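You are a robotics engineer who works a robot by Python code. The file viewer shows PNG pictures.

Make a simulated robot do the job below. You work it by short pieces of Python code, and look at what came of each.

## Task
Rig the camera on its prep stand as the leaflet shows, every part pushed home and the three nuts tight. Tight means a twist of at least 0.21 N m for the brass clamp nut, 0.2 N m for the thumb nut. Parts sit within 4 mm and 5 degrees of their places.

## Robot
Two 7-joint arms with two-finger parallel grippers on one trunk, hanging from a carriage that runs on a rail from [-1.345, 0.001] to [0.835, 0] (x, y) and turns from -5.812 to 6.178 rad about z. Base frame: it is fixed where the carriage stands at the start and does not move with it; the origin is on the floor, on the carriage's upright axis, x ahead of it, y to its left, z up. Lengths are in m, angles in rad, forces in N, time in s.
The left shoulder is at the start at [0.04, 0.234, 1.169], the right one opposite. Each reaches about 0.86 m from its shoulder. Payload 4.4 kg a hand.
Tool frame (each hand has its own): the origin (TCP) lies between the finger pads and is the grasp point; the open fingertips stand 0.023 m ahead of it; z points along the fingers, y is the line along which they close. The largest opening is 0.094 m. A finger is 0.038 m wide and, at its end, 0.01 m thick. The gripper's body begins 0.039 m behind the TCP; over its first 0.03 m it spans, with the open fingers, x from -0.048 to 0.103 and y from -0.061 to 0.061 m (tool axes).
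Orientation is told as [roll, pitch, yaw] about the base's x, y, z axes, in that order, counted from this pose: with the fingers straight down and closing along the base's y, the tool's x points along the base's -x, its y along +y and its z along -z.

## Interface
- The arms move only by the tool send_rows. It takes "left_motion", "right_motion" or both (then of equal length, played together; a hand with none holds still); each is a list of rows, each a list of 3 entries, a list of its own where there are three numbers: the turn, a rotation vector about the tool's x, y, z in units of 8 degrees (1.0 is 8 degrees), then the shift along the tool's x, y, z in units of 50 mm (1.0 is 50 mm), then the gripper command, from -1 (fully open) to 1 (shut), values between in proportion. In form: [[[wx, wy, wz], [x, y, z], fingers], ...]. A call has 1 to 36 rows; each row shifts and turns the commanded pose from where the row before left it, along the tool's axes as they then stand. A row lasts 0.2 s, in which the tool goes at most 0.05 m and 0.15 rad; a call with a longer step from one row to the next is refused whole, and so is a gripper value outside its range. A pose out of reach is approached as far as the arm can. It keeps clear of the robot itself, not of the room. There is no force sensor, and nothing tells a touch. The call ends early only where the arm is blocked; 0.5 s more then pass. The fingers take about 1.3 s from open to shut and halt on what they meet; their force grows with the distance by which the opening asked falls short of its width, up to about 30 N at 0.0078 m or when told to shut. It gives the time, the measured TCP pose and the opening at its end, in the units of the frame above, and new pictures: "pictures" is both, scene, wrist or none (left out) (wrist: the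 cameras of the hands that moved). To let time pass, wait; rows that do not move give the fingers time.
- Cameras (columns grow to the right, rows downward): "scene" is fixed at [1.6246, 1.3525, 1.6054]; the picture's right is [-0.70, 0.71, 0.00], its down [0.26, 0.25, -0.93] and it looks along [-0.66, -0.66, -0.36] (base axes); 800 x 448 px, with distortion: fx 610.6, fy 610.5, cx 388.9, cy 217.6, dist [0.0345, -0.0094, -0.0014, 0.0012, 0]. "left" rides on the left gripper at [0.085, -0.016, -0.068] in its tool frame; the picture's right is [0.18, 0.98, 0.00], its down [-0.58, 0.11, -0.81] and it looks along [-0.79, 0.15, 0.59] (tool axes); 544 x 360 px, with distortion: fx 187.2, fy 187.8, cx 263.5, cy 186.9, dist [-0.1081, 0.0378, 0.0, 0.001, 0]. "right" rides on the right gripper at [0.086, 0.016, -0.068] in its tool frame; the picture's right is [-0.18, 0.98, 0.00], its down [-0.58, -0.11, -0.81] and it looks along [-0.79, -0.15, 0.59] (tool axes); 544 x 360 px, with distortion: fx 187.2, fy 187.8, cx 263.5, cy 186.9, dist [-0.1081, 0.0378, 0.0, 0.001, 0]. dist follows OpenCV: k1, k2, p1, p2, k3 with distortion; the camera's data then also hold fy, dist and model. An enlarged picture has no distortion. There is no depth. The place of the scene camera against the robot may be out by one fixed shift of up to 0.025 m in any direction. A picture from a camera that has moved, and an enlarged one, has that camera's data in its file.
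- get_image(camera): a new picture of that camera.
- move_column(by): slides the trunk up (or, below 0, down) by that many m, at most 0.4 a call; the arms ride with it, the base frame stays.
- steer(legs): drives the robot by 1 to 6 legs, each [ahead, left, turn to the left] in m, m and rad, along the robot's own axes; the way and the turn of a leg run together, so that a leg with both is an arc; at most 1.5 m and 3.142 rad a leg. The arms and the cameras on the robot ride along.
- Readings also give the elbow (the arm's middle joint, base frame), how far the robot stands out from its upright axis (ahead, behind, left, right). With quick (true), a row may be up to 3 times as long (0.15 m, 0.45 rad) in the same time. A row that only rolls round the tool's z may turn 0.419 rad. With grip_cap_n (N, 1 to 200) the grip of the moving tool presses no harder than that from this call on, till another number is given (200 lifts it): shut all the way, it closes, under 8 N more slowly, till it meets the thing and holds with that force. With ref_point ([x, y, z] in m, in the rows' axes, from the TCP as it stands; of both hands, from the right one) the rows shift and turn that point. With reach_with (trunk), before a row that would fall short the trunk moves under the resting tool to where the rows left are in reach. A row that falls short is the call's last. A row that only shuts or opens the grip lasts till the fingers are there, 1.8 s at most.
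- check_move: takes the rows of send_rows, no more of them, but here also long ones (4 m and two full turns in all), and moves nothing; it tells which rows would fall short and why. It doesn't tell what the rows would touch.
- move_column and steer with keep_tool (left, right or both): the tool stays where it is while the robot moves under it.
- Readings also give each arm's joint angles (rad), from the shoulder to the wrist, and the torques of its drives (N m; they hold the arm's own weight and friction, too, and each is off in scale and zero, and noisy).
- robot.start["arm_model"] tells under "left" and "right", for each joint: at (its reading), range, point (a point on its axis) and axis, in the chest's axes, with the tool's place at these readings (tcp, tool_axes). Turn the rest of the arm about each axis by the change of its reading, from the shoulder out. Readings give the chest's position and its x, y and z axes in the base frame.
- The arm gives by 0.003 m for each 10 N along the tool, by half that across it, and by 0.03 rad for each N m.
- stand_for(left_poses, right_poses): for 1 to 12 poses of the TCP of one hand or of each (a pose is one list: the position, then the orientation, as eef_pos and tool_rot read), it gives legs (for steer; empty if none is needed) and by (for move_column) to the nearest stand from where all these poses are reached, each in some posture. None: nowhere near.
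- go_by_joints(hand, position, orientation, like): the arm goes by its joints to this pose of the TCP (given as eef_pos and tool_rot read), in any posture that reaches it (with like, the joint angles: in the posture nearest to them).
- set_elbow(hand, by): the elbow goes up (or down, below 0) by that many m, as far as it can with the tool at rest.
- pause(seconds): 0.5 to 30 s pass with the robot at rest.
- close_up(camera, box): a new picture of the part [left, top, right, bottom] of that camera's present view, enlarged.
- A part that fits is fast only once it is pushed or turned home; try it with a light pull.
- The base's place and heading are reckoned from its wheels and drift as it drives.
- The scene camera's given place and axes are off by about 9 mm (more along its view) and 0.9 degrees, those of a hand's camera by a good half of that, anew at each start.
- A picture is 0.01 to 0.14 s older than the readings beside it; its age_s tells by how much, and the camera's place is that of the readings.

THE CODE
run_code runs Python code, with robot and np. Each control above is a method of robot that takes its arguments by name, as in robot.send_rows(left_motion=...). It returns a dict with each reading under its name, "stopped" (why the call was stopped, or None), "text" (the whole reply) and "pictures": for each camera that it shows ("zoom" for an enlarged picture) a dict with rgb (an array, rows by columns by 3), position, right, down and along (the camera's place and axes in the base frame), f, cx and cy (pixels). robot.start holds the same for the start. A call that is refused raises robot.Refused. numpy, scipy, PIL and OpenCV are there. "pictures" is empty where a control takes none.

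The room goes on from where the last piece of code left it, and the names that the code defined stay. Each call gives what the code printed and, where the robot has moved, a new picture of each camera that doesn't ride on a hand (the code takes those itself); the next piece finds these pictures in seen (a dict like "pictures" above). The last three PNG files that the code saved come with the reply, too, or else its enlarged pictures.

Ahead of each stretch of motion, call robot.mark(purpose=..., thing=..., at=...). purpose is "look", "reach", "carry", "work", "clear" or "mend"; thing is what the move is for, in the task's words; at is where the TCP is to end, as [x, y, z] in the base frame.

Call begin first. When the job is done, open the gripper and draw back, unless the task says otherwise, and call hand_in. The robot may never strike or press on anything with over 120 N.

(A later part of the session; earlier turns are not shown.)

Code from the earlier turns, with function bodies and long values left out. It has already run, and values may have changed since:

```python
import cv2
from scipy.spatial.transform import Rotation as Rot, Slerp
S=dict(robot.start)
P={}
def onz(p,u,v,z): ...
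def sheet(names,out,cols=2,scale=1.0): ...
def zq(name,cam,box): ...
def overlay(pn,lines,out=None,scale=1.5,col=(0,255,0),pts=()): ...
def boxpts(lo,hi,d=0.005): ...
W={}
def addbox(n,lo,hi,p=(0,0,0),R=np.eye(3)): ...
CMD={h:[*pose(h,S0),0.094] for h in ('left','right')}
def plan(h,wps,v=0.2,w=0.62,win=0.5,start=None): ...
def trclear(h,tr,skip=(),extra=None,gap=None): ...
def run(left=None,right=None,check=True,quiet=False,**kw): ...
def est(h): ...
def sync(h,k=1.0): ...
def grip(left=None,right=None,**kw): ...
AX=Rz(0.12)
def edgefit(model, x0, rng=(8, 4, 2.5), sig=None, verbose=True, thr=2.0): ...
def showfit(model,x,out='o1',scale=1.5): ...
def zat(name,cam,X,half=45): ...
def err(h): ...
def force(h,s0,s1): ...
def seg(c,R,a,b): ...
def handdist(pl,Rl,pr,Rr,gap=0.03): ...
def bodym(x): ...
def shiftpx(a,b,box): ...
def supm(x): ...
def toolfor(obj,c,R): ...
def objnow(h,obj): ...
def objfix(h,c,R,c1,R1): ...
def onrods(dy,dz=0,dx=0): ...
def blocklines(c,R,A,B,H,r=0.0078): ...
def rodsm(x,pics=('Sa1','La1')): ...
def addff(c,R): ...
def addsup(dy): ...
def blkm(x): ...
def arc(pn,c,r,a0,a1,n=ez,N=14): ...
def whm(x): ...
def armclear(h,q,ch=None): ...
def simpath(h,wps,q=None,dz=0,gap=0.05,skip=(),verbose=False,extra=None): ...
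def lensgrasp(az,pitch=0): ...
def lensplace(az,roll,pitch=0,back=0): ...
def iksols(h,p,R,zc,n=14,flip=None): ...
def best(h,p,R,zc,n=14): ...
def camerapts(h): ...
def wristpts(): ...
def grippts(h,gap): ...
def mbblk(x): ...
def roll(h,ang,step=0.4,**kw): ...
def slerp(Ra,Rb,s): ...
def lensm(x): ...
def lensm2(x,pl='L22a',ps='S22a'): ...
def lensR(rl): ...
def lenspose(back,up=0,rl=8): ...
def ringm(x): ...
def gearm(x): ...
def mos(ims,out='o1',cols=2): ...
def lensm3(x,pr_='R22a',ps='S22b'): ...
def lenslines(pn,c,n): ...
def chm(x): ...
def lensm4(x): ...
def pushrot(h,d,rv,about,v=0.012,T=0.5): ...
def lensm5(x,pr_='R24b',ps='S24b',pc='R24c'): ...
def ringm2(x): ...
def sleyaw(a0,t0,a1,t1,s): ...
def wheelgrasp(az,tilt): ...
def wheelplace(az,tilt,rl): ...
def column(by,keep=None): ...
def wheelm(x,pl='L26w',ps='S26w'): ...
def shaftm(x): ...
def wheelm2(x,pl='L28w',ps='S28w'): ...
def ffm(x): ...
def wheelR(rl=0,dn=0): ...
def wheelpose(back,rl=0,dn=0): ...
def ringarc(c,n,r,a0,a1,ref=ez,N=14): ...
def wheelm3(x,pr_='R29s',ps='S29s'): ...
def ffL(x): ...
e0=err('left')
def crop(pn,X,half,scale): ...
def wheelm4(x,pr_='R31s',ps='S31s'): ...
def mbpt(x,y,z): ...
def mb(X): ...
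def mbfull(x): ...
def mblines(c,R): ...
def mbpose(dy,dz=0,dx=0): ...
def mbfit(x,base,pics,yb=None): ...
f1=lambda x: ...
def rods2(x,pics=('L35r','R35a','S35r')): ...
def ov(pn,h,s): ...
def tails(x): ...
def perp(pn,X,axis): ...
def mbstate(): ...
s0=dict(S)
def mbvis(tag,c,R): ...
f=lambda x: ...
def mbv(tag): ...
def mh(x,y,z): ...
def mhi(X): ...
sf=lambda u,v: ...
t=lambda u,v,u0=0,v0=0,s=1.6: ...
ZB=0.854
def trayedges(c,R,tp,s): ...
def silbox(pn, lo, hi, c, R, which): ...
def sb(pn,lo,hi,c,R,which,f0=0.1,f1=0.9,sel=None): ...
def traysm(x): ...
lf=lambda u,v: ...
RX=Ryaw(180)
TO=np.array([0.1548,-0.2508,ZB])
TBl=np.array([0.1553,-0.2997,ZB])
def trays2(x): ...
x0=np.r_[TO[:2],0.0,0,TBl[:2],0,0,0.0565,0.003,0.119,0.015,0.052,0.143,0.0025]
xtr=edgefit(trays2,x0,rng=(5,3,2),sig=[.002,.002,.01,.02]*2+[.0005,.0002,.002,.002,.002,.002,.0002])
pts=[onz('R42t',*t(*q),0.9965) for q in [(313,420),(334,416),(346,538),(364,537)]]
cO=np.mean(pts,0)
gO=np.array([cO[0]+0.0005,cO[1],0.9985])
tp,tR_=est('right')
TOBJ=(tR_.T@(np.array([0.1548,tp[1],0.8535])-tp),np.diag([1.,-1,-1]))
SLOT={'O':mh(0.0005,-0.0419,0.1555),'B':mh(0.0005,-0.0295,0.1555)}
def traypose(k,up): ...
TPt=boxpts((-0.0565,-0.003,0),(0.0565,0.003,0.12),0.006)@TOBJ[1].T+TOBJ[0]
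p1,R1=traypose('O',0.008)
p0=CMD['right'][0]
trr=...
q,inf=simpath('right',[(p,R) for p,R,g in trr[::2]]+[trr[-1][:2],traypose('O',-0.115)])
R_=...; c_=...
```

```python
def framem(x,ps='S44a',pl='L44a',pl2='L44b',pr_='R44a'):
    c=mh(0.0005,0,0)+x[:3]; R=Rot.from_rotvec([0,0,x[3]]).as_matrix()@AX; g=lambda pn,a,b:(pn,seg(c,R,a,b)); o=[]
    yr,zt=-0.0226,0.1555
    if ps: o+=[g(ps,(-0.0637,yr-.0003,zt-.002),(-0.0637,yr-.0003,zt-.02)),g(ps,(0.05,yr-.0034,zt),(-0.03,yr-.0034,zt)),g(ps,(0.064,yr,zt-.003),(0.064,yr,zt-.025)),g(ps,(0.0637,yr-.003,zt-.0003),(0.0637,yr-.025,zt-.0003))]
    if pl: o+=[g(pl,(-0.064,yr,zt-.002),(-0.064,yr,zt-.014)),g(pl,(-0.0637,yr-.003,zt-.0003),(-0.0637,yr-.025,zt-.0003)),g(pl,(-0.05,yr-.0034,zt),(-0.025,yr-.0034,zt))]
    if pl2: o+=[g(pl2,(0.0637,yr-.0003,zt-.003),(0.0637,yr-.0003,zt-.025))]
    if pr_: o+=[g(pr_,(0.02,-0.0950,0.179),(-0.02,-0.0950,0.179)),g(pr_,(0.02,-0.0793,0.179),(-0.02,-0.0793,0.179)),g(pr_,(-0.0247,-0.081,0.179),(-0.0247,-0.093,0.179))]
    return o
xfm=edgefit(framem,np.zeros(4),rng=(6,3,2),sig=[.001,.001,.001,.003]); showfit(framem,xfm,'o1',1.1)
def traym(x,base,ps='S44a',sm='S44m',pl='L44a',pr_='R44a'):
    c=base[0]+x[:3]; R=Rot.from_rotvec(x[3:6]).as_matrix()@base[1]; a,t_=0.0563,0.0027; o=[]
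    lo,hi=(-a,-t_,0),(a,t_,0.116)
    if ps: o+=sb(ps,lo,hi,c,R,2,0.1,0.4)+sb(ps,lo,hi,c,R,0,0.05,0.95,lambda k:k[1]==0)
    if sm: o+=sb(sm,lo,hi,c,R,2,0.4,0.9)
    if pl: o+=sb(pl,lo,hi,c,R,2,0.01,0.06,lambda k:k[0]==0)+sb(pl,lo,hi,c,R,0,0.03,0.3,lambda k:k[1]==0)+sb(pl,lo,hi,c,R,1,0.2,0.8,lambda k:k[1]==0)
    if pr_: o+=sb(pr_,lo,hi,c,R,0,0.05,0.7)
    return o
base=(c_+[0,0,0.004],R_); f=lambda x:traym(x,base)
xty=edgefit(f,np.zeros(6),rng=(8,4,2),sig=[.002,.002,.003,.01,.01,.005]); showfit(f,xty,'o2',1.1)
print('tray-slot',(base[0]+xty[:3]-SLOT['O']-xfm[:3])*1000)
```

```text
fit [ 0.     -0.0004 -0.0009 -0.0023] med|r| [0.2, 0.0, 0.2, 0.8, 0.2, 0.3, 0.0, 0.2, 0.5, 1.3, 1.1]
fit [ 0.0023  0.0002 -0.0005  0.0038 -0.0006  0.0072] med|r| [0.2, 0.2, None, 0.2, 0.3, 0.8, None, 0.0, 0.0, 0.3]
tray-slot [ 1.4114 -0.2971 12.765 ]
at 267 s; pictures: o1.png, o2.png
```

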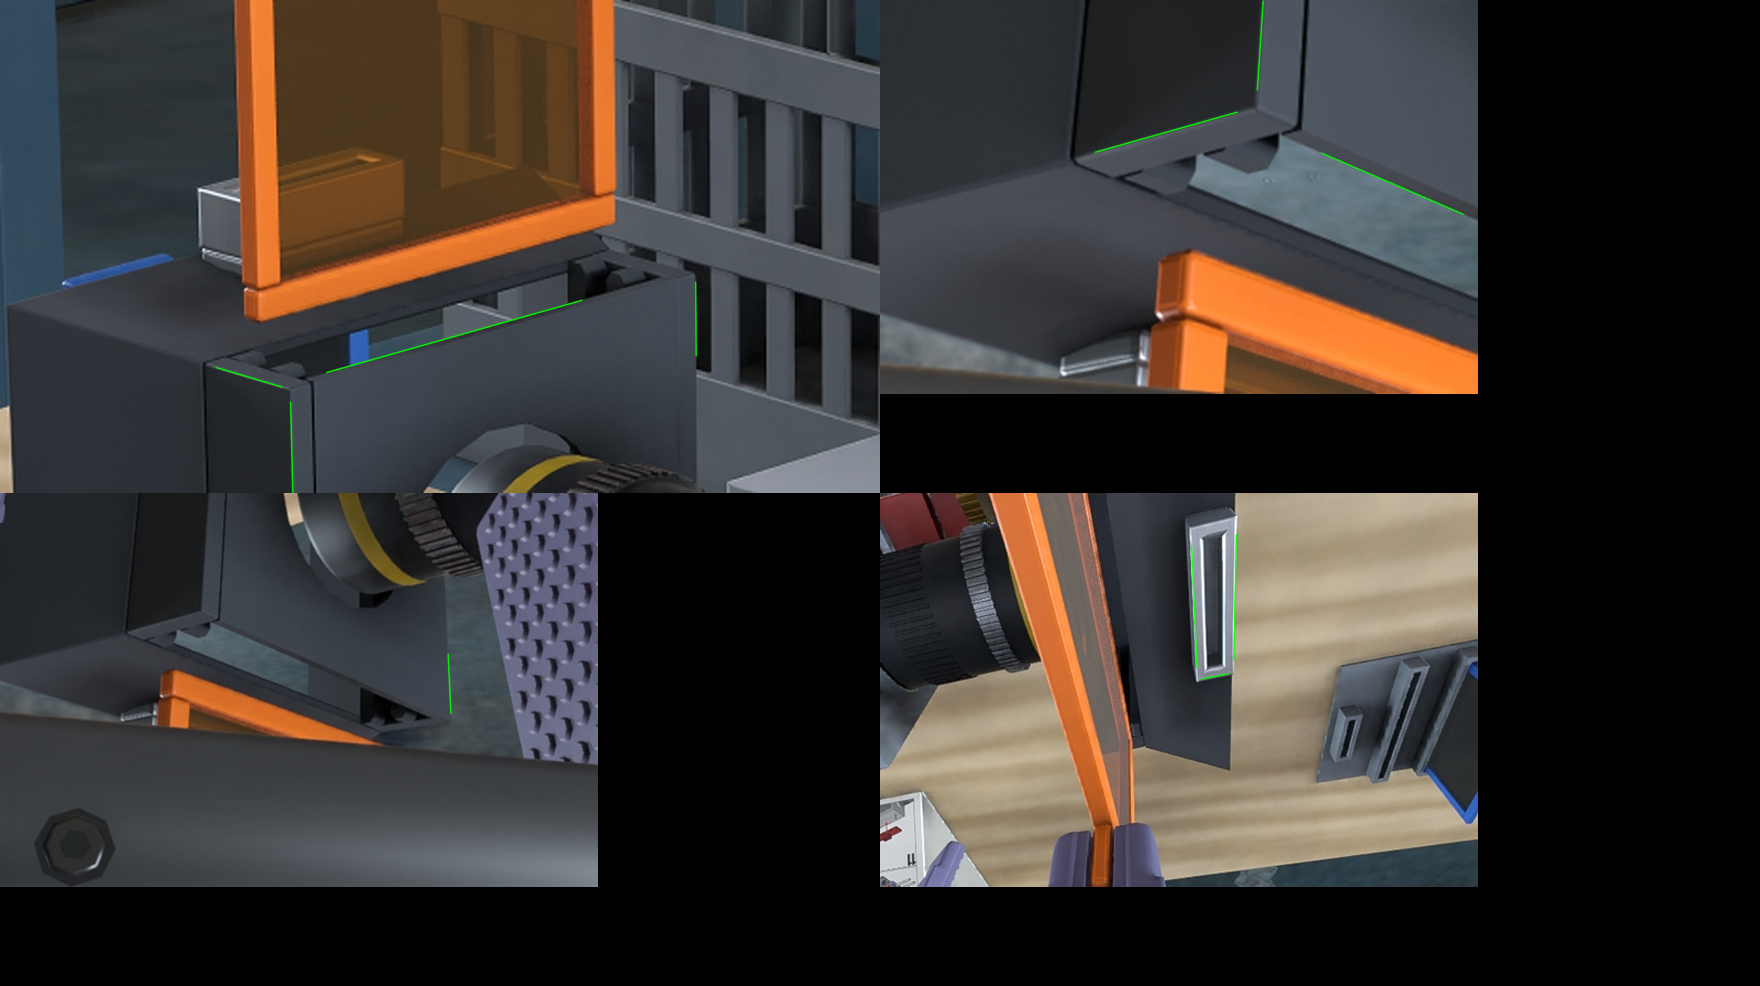

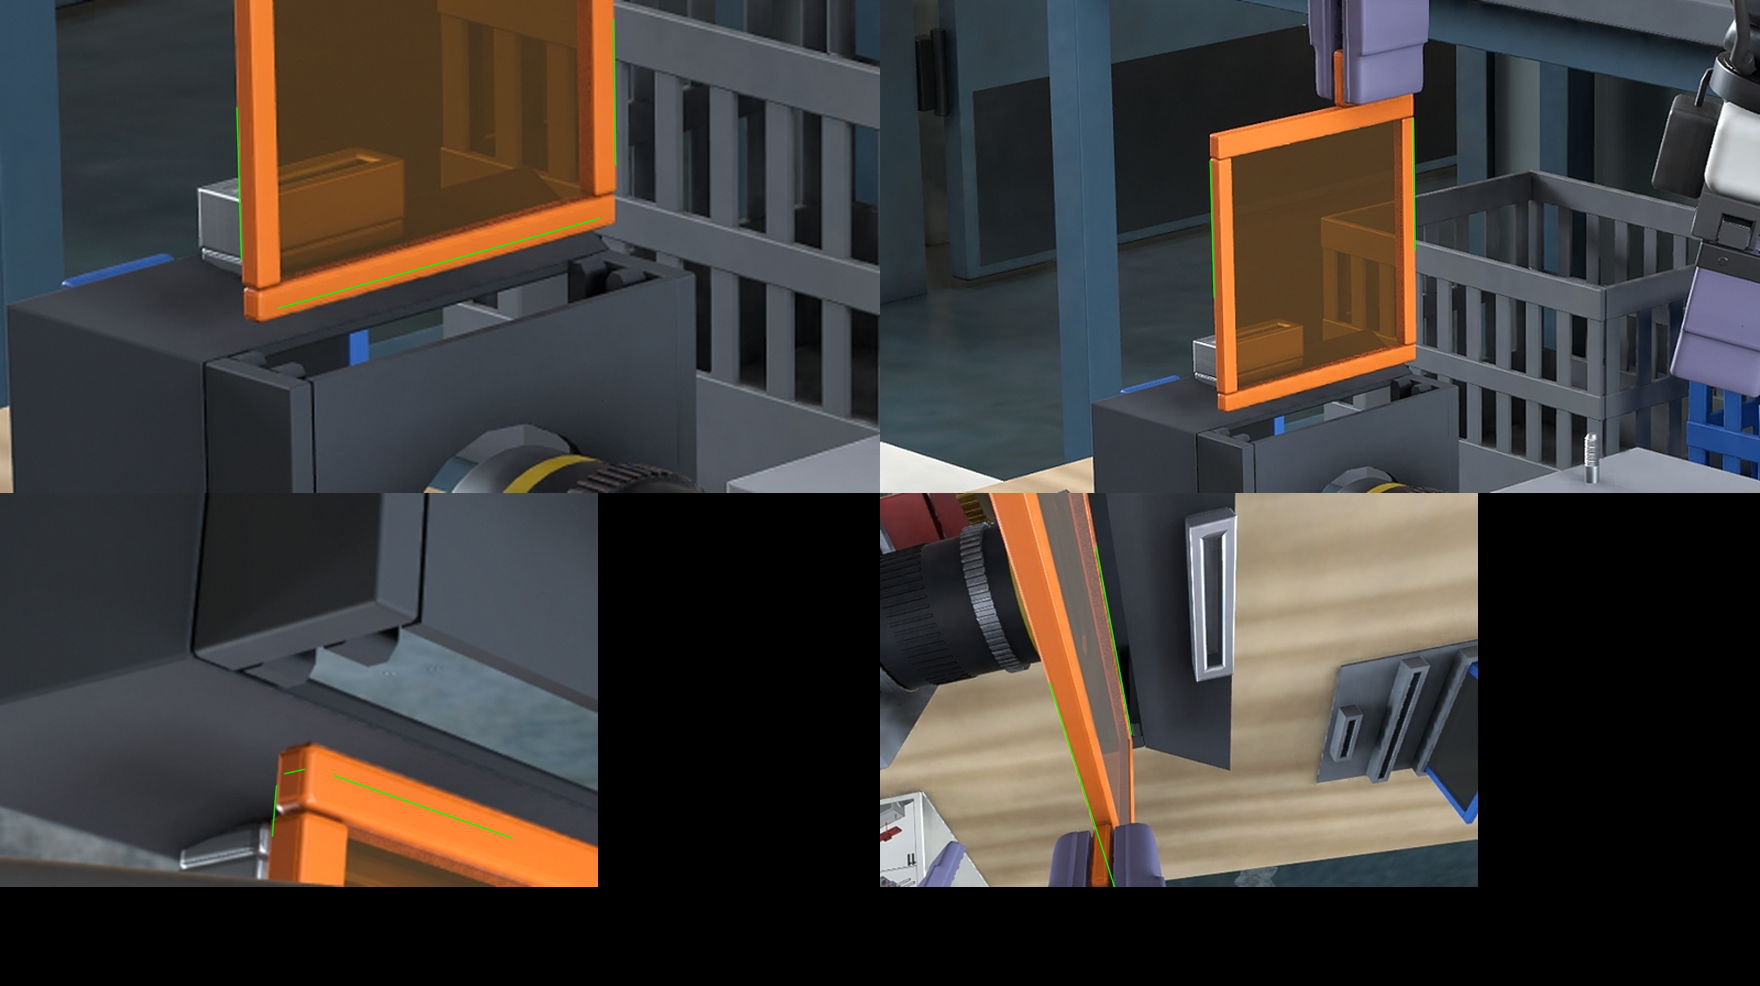

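```python
def traym(x,base,ps='S44a',sm='S44m',pl='L44a',pr_='R44a',f0=0.3):
    c=base[0]+x[:3]; R=Rot.from_rotvec(x[3:6]).as_matrix()@base[1]; a,t_=0.0562,0.0026; o=[]
    lo,hi=(-a,-t_,0.0003),(a,t_,0.1187)
    if ps: o+=sb(ps,lo,hi,c,R,2,0.1,0.4)+sb(ps,lo,hi,c,R,0,0.05,0.95,lambda k:k[1]==0)
    if sm: o+=sb(sm,lo,hi,c,R,2,0.4,0.9)
    if pl: o+=sb(pl,lo,hi,c,R,2,0.012,0.06,lambda k:k[0]==0)+sb(pl,lo,hi,c,R,0,0.03,0.3,lambda k:k[1]==0)
    if pr_: o+=sb(pr_,lo,hi,c,R,0,0.05,0.6,lambda k:k[1]==0)+sb(pr_,lo,hi,c,R,0,0.45,0.85,lambda k:k[1]==1)
    return o
base=(c_+[0.001,0,0.0005],R_); f=lambda x:traym(x,base)
xty=edgefit(f,np.zeros(6),rng=(8,4,2),sig=[.002,.002,.003,.01,.01,.005]); showfit(f,xty,'o2',1.1)
cT=base[0]+xty[:3]; RT_=Rot.from_rotvec(xty[3:6]).as_matrix()@R_
print('tray-slot',(cT-SLOT['O']-xfm[:3])*1000,Rot.from_matrix(RT_@AX.T).as_rotvec())
print(mhi(onz('L44a',*t(322,728-501,0,0,1.4),mh(0,0,0.1546)[2])),mhi(onz('L44a',*t(412,700-501,0,0,1.4),mh(0,0,0.1546)[2])))
```

```text
fit [ 0.0012 -0.      0.0001  0.0007 -0.001   0.0036] med|r| [0.2, 0.2, 1.3, 0.3, 0.3, 0.3, 0.2, 0.5, 0.3]
tray-slot [ 1.2887 -0.5059  9.8102] [0.0005 0.0006 0.001 ]
[-0.0551 -0.0502  0.1546] [-0.0558 -0.0381  0.1546]
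at 267 s; pictures: o2.png
```

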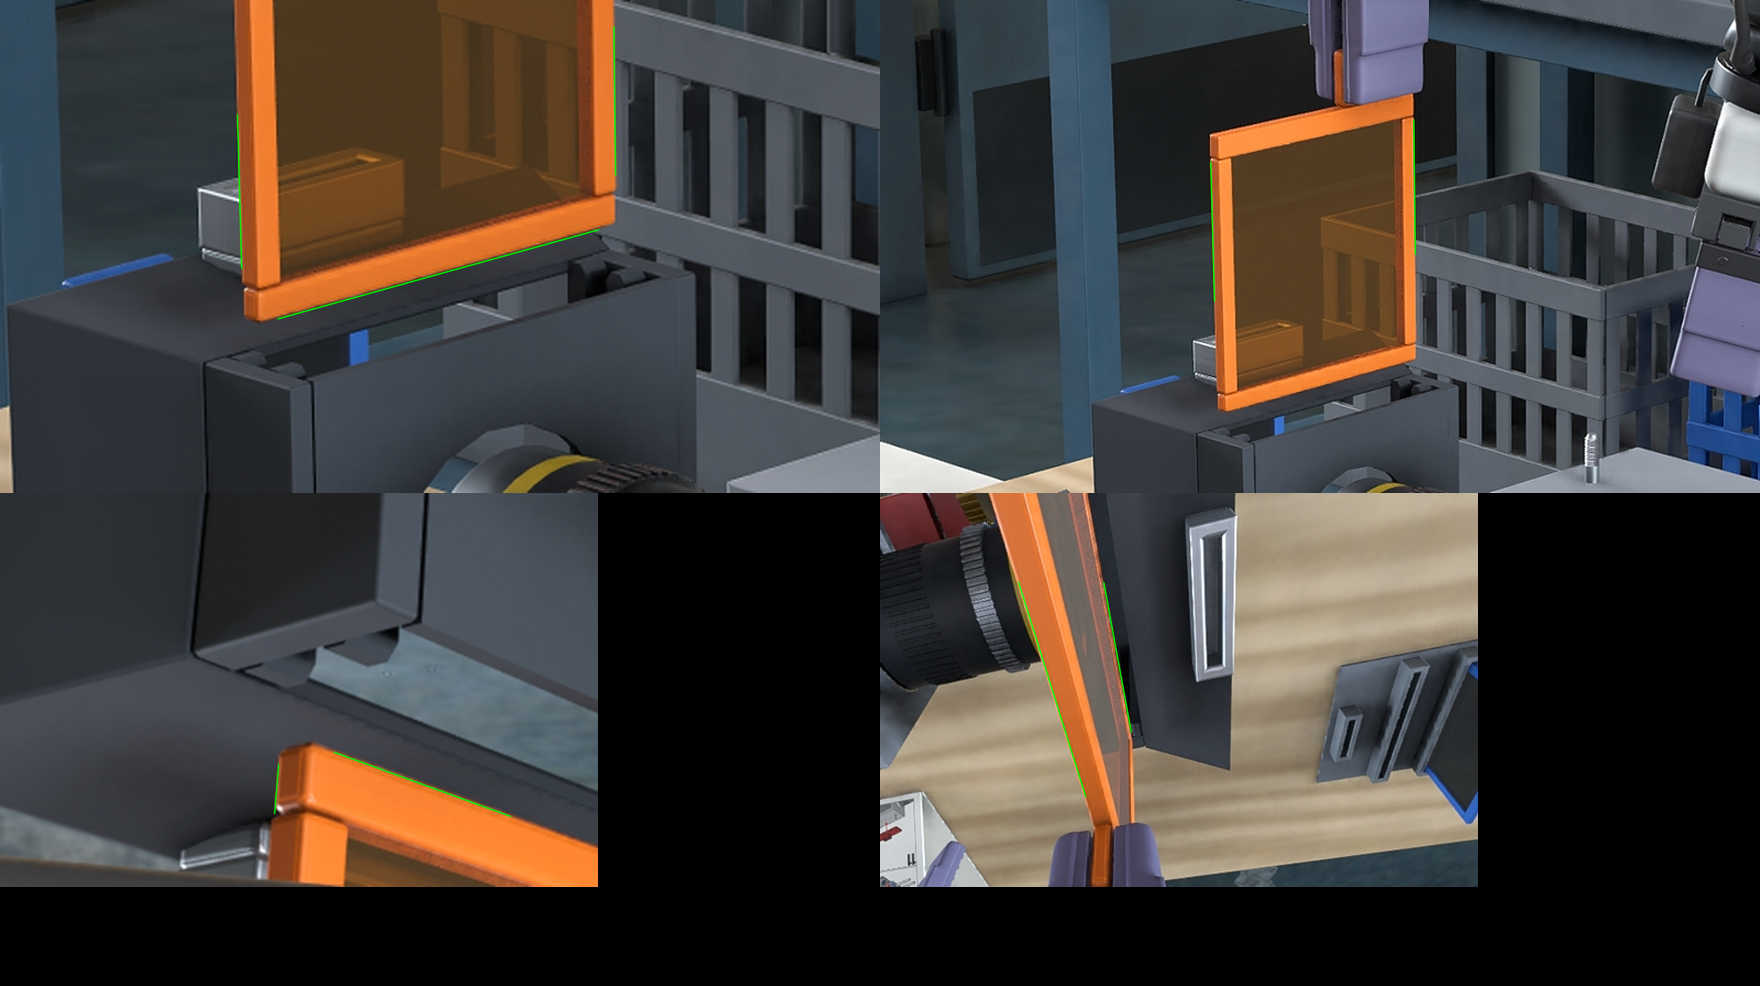

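```python
SLOT={k:v+xfm[:3] for k,v in SLOT.items()}; RS=Rot.from_rotvec([0.002,0,-0.001]).as_matrix()@AX
tp,tR_=est('right'); TOBJ=(tR_.T@(cT-tp),tR_.T@RT_)
def trstate(k):
    c,R=objnow('right',TOBJ); print('tray',np.round((c-SLOT[k])*1000,1),'rot',np.round(Rot.from_matrix(R@RS.T).as_rotvec()*1000,1),'lag',np.round(err('right')-e0,1),'F',force('right',s0,S)); return (err('right')-e0)[2]
robot.mark(purpose='work',thing='orange filter tray',at=traypose('O',-0.115)[0].tolist())
s0=dict(S); e0=err('right')
pa,Ra=objfix('right',cT,RT_,SLOT['O']+[0,0,0.005],RS)
run(right=plan('right',[dict(p=pa,R=Ra,T=0.4),dict(p=pa+[0,0,-0.011],v=0.02)],win=0.3),quiet=True)
lag=trstate('O')
if lag<1.5:
    run(right=plan('right',[dict(p=CMD['right'][0]+[0,0.0002,-0.098],v=0.06)],win=0.3),quiet=True); lag=trstate('O')
zat('S45a','scene',SLOT['O']+[0,0,0.01],32); zat('L45b','left',SLOT['O']+[0,0,0.0],60); mos([P['S45a']['rgb'],cv2.resize(P['L45b']['rgb'],None,fx=1.4,fy=1.4)])
```

```text
tray [ 0.5 -0.9 -6.5] rot [-2.2  0.3  3.9] lag [ 0.5 -0.8 -0.5] F [ 0.6 -0.8 -1.8  0.2  0.   0. ]
tray [  -0.1    0.6 -104.4] rot [-1.2 -1.6  4.1] lag [-0.3  0.5 -0.4] F [-2.2 -1.6  0.1  0.3 -0.4  0. ]
at 271 s; pictures: scene, o1.png
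```

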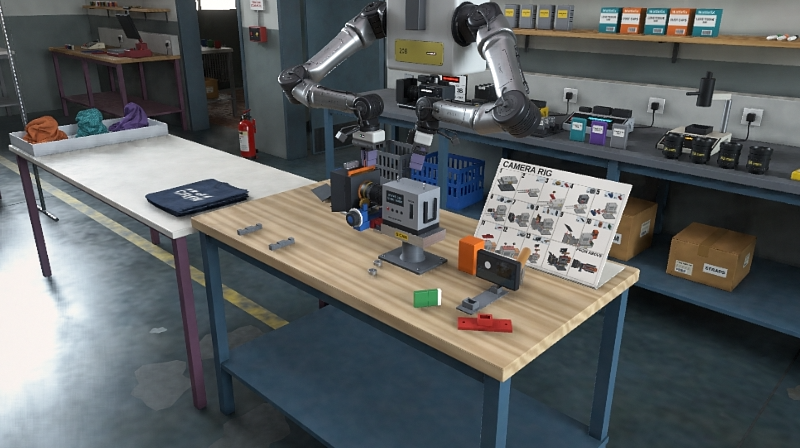

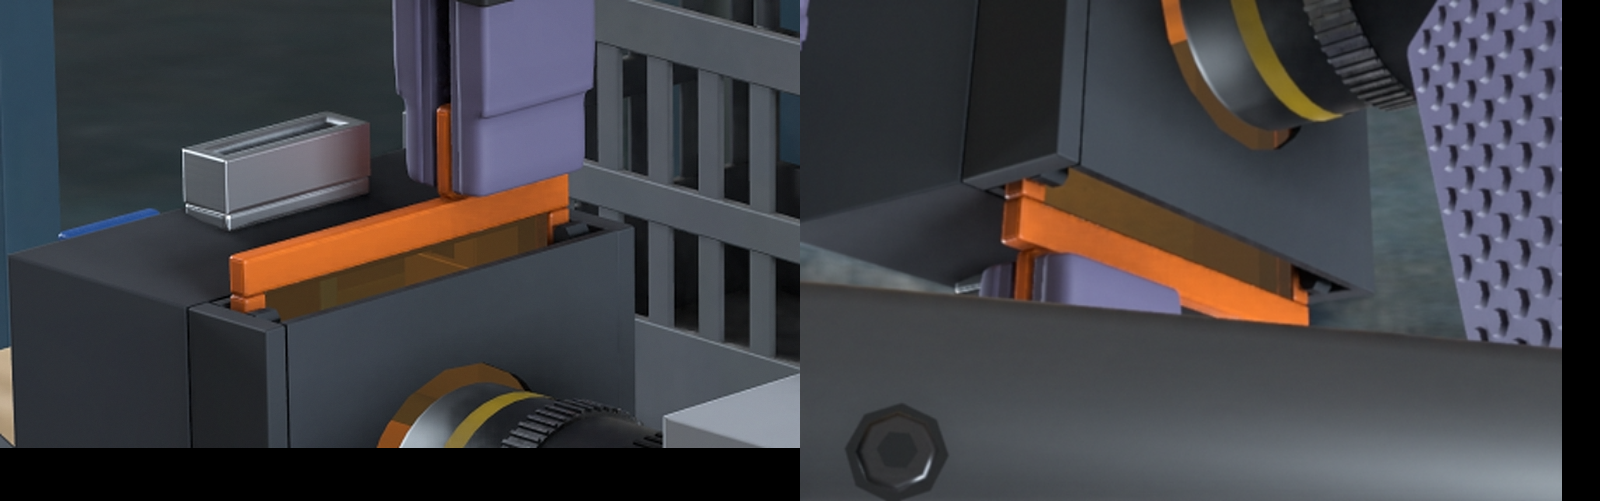

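```python
run(right=plan('right',[dict(p=CMD['right'][0]+[0,0,-0.0122],v=0.02)],win=0.2),quiet=True); lag=trstate('O')
zat('S46a','scene',SLOT['O']+[0,0,0.01],32); zat('L46b','left',SLOT['O']+[0,0,0.0],60); mos([P['S46a']['rgb'],cv2.resize(P['L46b']['rgb'],None,fx=1.4,fy=1.4)])
print(shiftpx('S45a','S46a',(150,120,380,240)),shiftpx('S45a','S46a',(180,330,330,440)))
```

```text
tray [   0.3   -0.  -114.5] rot [-1.6 -1.   4.4] lag [ 0.2 -0.1  1.7] F [-1.8  0.1 -9.5  0.1 -0.5 -0.1]
[-0.78  0.58] [-0.33  0.72]
at 272 s; pictures: scene, o1.png
```

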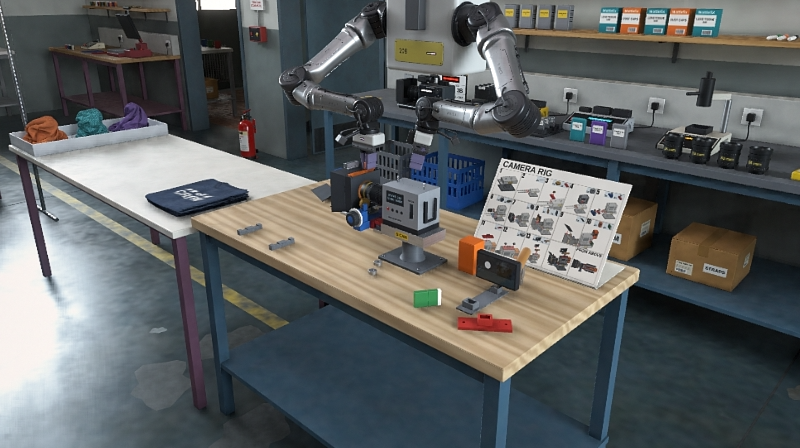

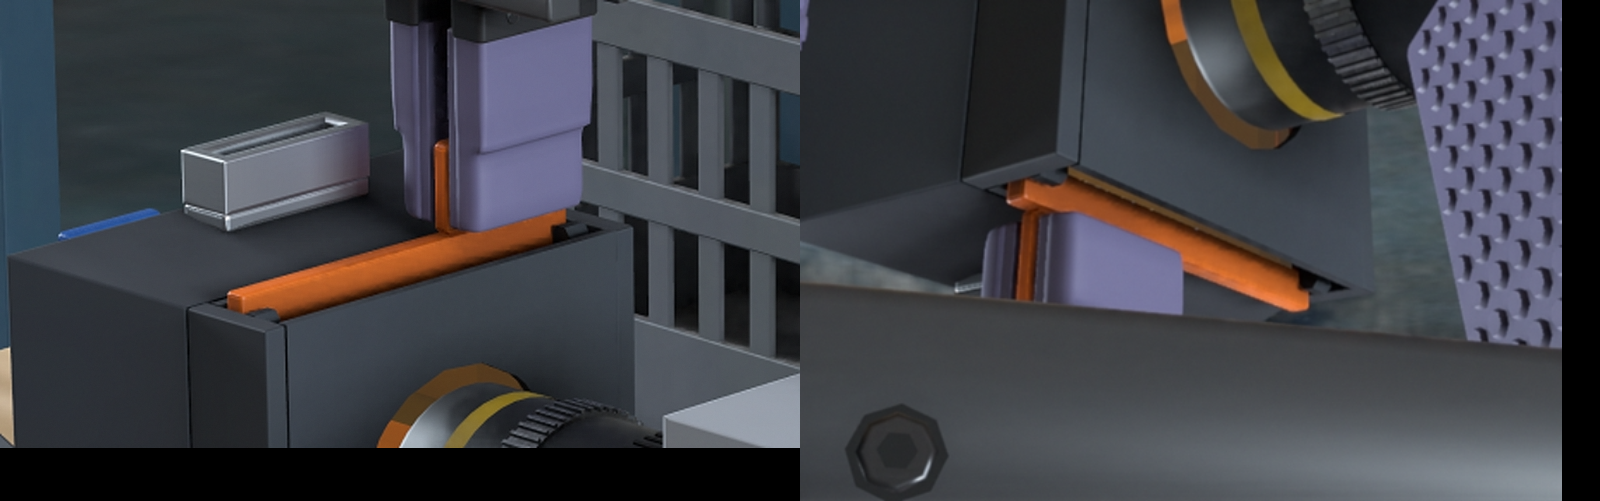

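```python
addbox('trayO',(-0.057,-0.003,-0.1145),(0.057,0.003,0.005),SLOT['O'],AX); addbox('tabO',(-0.052,-0.003,0),(-0.014,0.003,0.029),SLOT['O'],AX)
robot.mark(purpose='clear',thing='orange filter tray',at=(CMD['right'][0]+[0,0,0.05]).tolist())
run(right=plan('right',[dict(p=CMD['right'][0]+[0,0,0.0016],T=0.2)],win=0.1),quiet=True)
grip(right=0.019)
gB=np.array([0.188,-0.2998,0.9985])
trr=plan('right',[dict(p=CMD['right'][0]+[0,0,0.055],v=0.12),dict(p=(0.29,-0.10,1.17),R=RX),dict(p=(0.205,-0.28,1.09)),dict(p=gB+[0,0,0.04],v=0.12)],v=0.2,win=0.5)
print(len(trr),trclear('right',trr[2:])); q,inf=simpath('right',[(p,R) for p,R,g in trr[::2]]+[trr[-1][:2],(gB,RX)]); print(q,inf)
robot.mark(purpose='reach',thing='blue filter tray',at=gB.tolist())
run(right=trr)
zq('R47t','right',[170,40,400,205]); zq('R47f','right',[340,20,544,170]); zat('S47a','scene',SLOT['O']+[0,0,0.01],32)
mos([cv2.resize(P[n]['rgb'],None,fx=1.6,fy=1.6) for n in ('R47t','R47f')]+[P['S47a']['rgb']])
```

```text
grip t 273.2 None 0.0698 0.0198
16 [(16.6, 'tabO', 0, [-0.014, -0.009, 0.023]), (19.4, 'trayB', 13, [-0.019, -0.009, 0.023]), (24.6, 'mbshoe', 0, [0.019, 0.019, 0.023]), (36.8, 'mbhood', 0, [-0.019, 0.019, 0.023])]
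[ 0.6705  1.1122 -1.9066  2.1502  0.4345 -1.0046 -1.6582] {'err': 0.0, 'lim': 0.08, 'j6': 1.0, 'arm': (0.122, 'trayB'), 'trav': 4.2}
t 276.7 rows 16
right p [ 0.1866 -0.3013  1.0378] err mm [-1.4 -1.5 -0.7] rot mrad [ 2.  -1.   1.6] gap 0.0198 
   q [0.757, 1.173, -1.95, 2.264, 0.468, -1.052, -1.66] tq [8.05, 8.62, 2.58, 5.03, 0.01, 0.01, 0.08] elb [0.1488, -0.5673, 1.3852]
at 277 s; pictures: scene, o1.png
```

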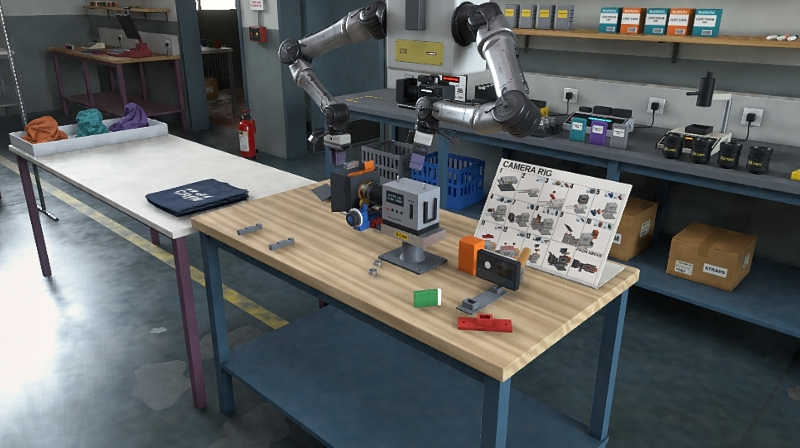

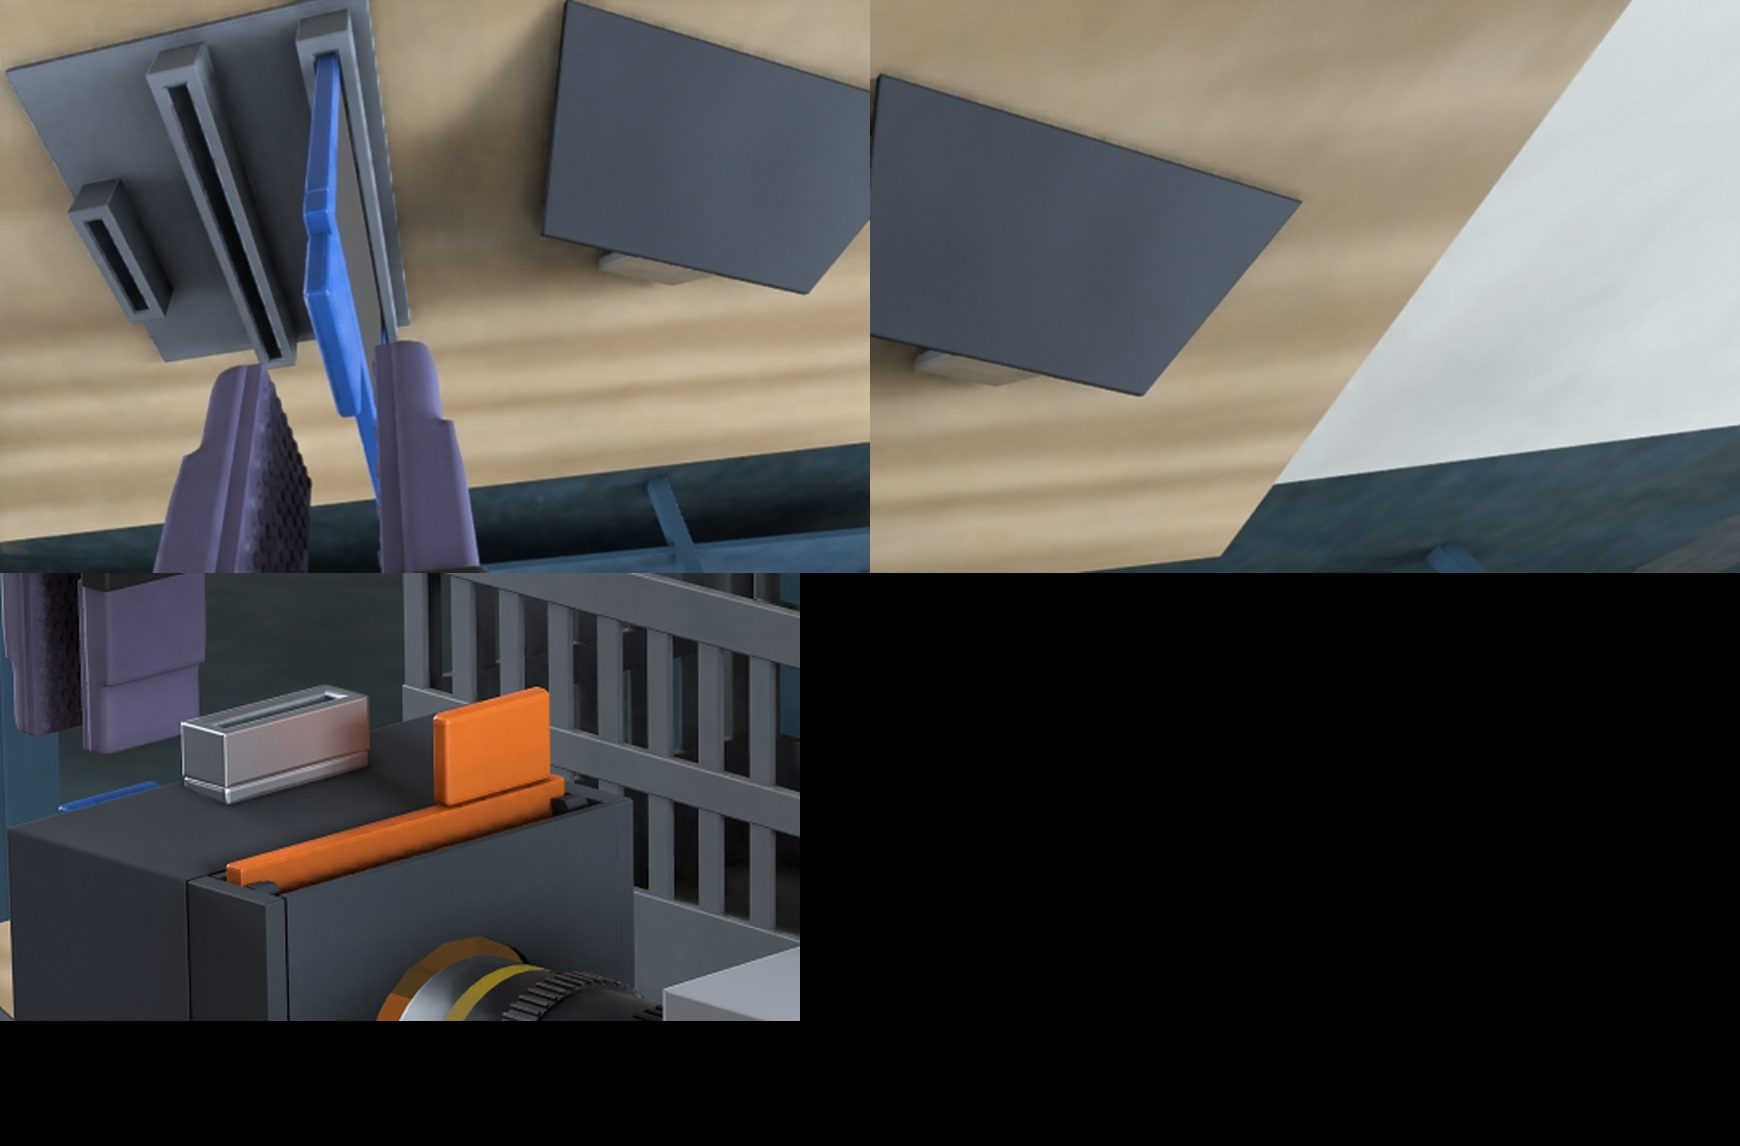

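```python
pts=[onz('R47t',*t(*q),0.9965) for q in [(304,294),(329,290),(339,415),(358,414)]]; print(np.round(pts,4))
cB_=np.mean(pts,0); gB=np.array([cB_[0],cB_[1],0.9997])
sync('right')
run(right=plan('right',[dict(p=gB,R=RX,v=0.07,g=0.018)],win=0.3),quiet=True)
grip(right=0.0); tp,tR_=est('right'); print(tp,gB)
TOBJ=(tR_.T@(np.array([cB_[0]-0.033,tp[1],0.854])-tp),np.diag([1.,-1,-1])); TOBJ[0][1]=0; print(TOBJ[0])
W.pop('trayB',None)
TPt=boxpts((-0.0565,-0.003,0),(0.0565,0.003,0.12),0.006)@TOBJ[1].T+TOBJ[0]
p1,R1=toolfor(TOBJ,SLOT['B']+[0,0.0012,0.011],RS); p0=CMD['right'][0]
trr=plan('right',[dict(p=p0+[0,0,0.042],v=0.08),dict(p=(0.29,-0.23,1.16)),dict(p=(0.385,-0.10,1.29),R=R1),dict(p=p1+[0,0.003,0.047]),dict(p=p1,v=0.07)],v=0.2,win=0.5)
tc=trclear('right',trr[3:],extra=TPt,gap=0.006); print(len(trr),tc); q,inf=simpath('right',[(p,R) for p,R,g in trr[::2]]+[trr[-1][:2],traypose('B',-0.115)]); print(q,inf)
if inf['err']<0.001 and tc[0][0]>4 and 0.004<S['right_finger_gap']<0.007:
    robot.mark(purpose='carry',thing='blue filter tray',at=traypose('B',-0.115)[0].tolist())
    run(right=trr)
    c_,R_=objnow('right',TOBJ); print((c_-SLOT['B'])*1000,Rot.from_matrix(R_@AX.T).as_rotvec())
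    zat('S48a','scene',SLOT['B']+[0,0,0.015],32); zat('S48m','scene',SLOT['B']+[0,0,0.07],60); zat('L48a','left',SLOT['B']+[-0.056,0,0.003],25); zat('R48a','right',SLOT['B']+[0.055,0,0.005],30); zq('R48b','right',[170,0,400,165])
    base=(c_,R_)
    def trayB(x):
        o=traym(x,base,'S48a','S48m','L48a',None); c=base[0]+x[:3]; R=Rot.from_rotvec(x[3:6]).as_matrix()@base[1]; lo,hi=(-0.0562,-0.0026,0.0003),(0.0562,0.0026,0.1187)
        return o+sb('R48a',lo,hi,c,R,2,0.02,0.3,lambda k:k[0]==1)+sb('R48a',lo,hi,c,R,1,0.2,0.8,lambda k:k==(1,0))+sb('R48b',lo,hi,c,R,2,0.3,0.9,lambda k:k[0]==1)
    xty=edgefit(trayB,np.zeros(6),rng=(8,4,2),sig=[.002,.002,.003,.01,.01,.005]); showfit(trayB,xty,'o1',1.0)
    cT=base[0]+xty[:3]; RT_=Rot.from_rotvec(xty[3:6]).as_matrix()@R_
    print('tray-slot',(cT-SLOT['B'])*1000,Rot.from_matrix(RT_@RS.T).as_rotvec())
```

```text
[[ 0.207  -0.297   0.9965]
 [ 0.207  -0.3023  0.9965]
 [ 0.172  -0.2971  0.9965]
 [ 0.1715 -0.3019  0.9965]]
sync right [-0.7 -0.8 -1.1] [1.  0.2 1.4]
grip t 279.3 None 0.0698 0.0055
[ 0.19   -0.2996  1.    ] [ 0.1894 -0.2996  0.9997]
[-0.0339  0.      0.1459]
22 [(7.6, 'tabO', 18, [-0.049, 0.003, 0.128]), (9.6, 'mbframe', 18, [-0.09, 0.003, 0.146]), (9.6, 'trayO', 18, [0.023, 0.003, 0.146]), (19.4, 'mbhood', 18, [0.023, 0.003, 0.146])]
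[ 1.1431  0.2226 -1.7686  1.712   1.1061 -1.3603 -1.5622] {'err': 0.0, 'lim': 0.12, 'j6': 0.99, 'arm': (0.129, 'tabO'), 'trav': 5.8}
t 284.1 rows 22
right p [0.4014 0.0289 1.2428] err mm [ 1.2 -0.6  0.5] rot mrad [-4.  -5.  -3.7] gap 0.0056 
   q [1.299, 0.251, -1.609, 1.894, 1.285, -1.557, -1.489] tq [21.9, 0.39, 8.3, 0.72, 0.05, 0.15, 0.04] elb [0.397, -0.2972, 1.4213]
[ 1.4165  0.4439 11.4515] [-0.0014 -0.0039 -0.0061]
fit [-0.0006  0.0006  0.0013  0.005   0.0023  0.001 ] med|r| [0.7, 0.3, 0.1, 0.0, 0.3, 0.2, 0.4, 0.2, 0.4, 0.7]
tray-slot [ 0.857   1.0495 12.768 ] [ 0.0015 -0.0015 -0.004 ]
at 284 s; pictures: scene, o1.png
```

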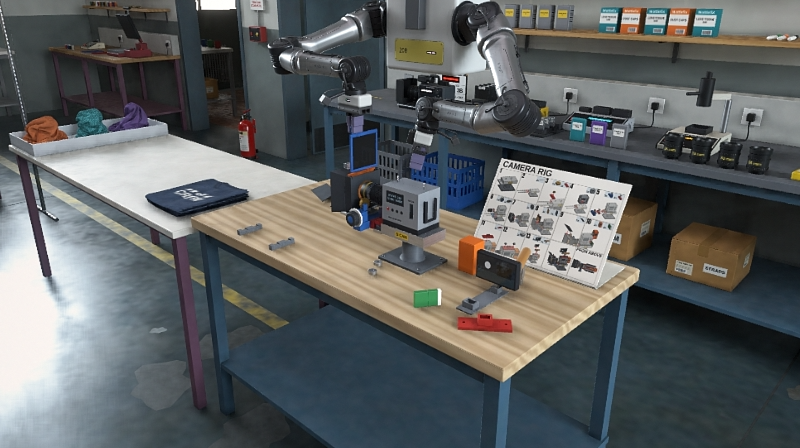

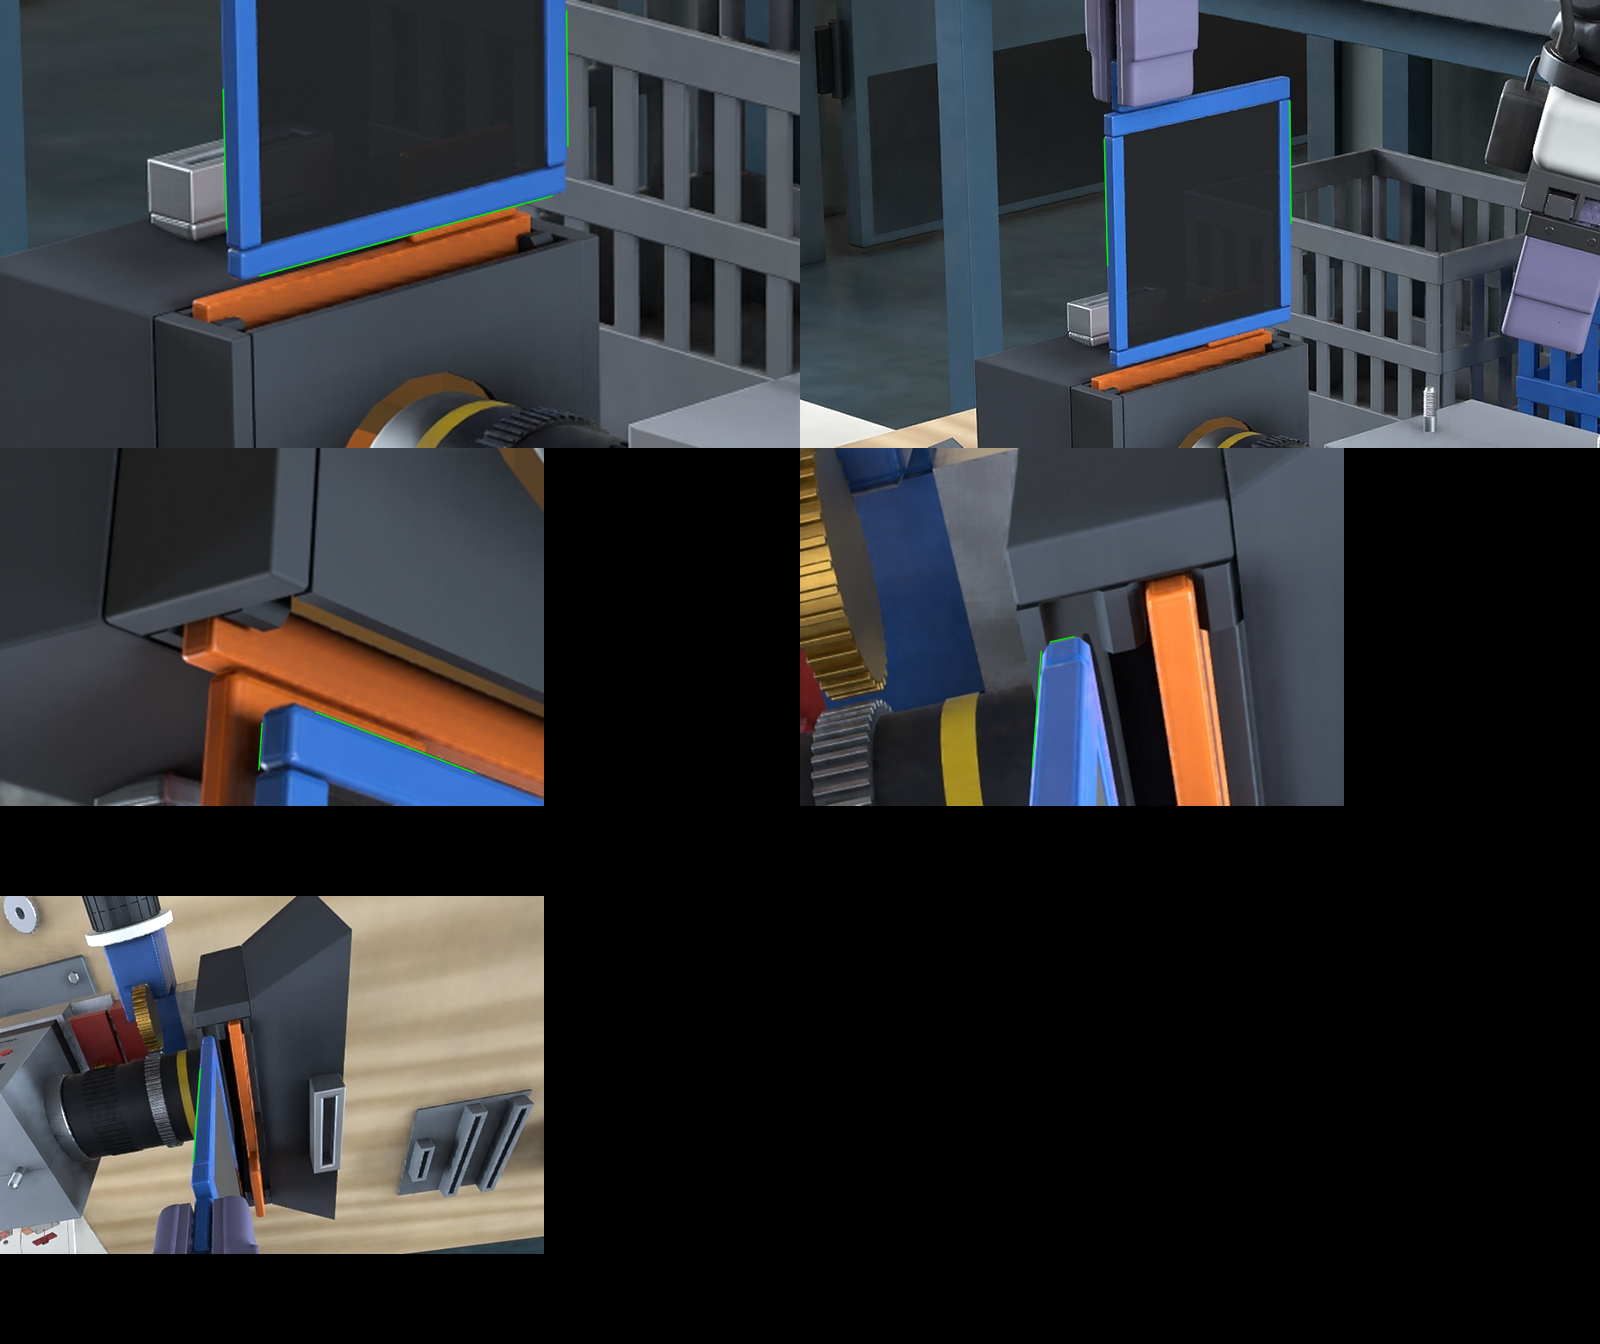

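```python
a_,b_=[onz('R48a',u-800,v-448,SLOT['B'][2]) for u,v in ((1040,603),(1097,590))]; print((a_-SLOT['B'])*1000,(b_-SLOT['B'])*1000)
dyS=((a_+b_)/2-SLOT['B'])[1]-0.0001
tp,tR_=est('right'); TOBJ=(tR_.T@(cT-tp),tR_.T@RT_)
robot.mark(purpose='work',thing='blue filter tray',at=traypose('B',-0.115)[0].tolist())
s0=dict(S); e0=err('right')
pa,Ra=objfix('right',cT,RT_,SLOT['B']+[0,np.clip(dyS,-0.001,0.001)*0.5,0.006],RS)
run(right=plan('right',[dict(p=pa,R=Ra,T=0.4),dict(p=pa+[0,0,-0.012],v=0.02)],win=0.3),quiet=True)
lag=trstate('B')
if lag<1.5:
    run(right=plan('right',[dict(p=CMD['right'][0]+[0,0.0002,-0.098],v=0.07)],win=0.3),quiet=True); lag=trstate('B')
    if lag<1.5:
        c,_=objnow('right',TOBJ); d=(c-SLOT['B'])[2]+0.1145+0.0022
        run(right=plan('right',[dict(p=CMD['right'][0]+[0,0,-d],v=0.02)],win=0.2),quiet=True); lag=trstate('B')
zat('S49a','scene',SLOT['O']+[0,0,0.01],32); zat('L49b','left',SLOT['O']+[0,0,0.0],60); mos([P['S49a']['rgb'],cv2.resize(P['L49b']['rgb'],None,fx=1.4,fy=1.4)])
```

```text
[57.3423  4.0165  0.    ] [57.3744 -3.5324  0.    ]
tray [ 0.4  1.1 -6.2] rot [ 0.7 -0.6 -2.7] lag [ 0.3  0.8 -0.2] F [-2.   1.5  0.5 -0.4 -0.3  0. ]
tray [   0.6   -0.1 -104.7] rot [ 3.1 -2.  -3.4] lag [ 0.3 -1.  -0.6] F [-3.   0.1  0.9 -0.3 -0.4  0. ]
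tray [   0.3    0.6 -114.3] rot [ 1.5  2.6 -1.7] lag [0.6 0.  1.6] F [-2.7  1.4 -5.2 -0.3 -0.5  0. ]
at 289 s; pictures: scene, o1.png
```

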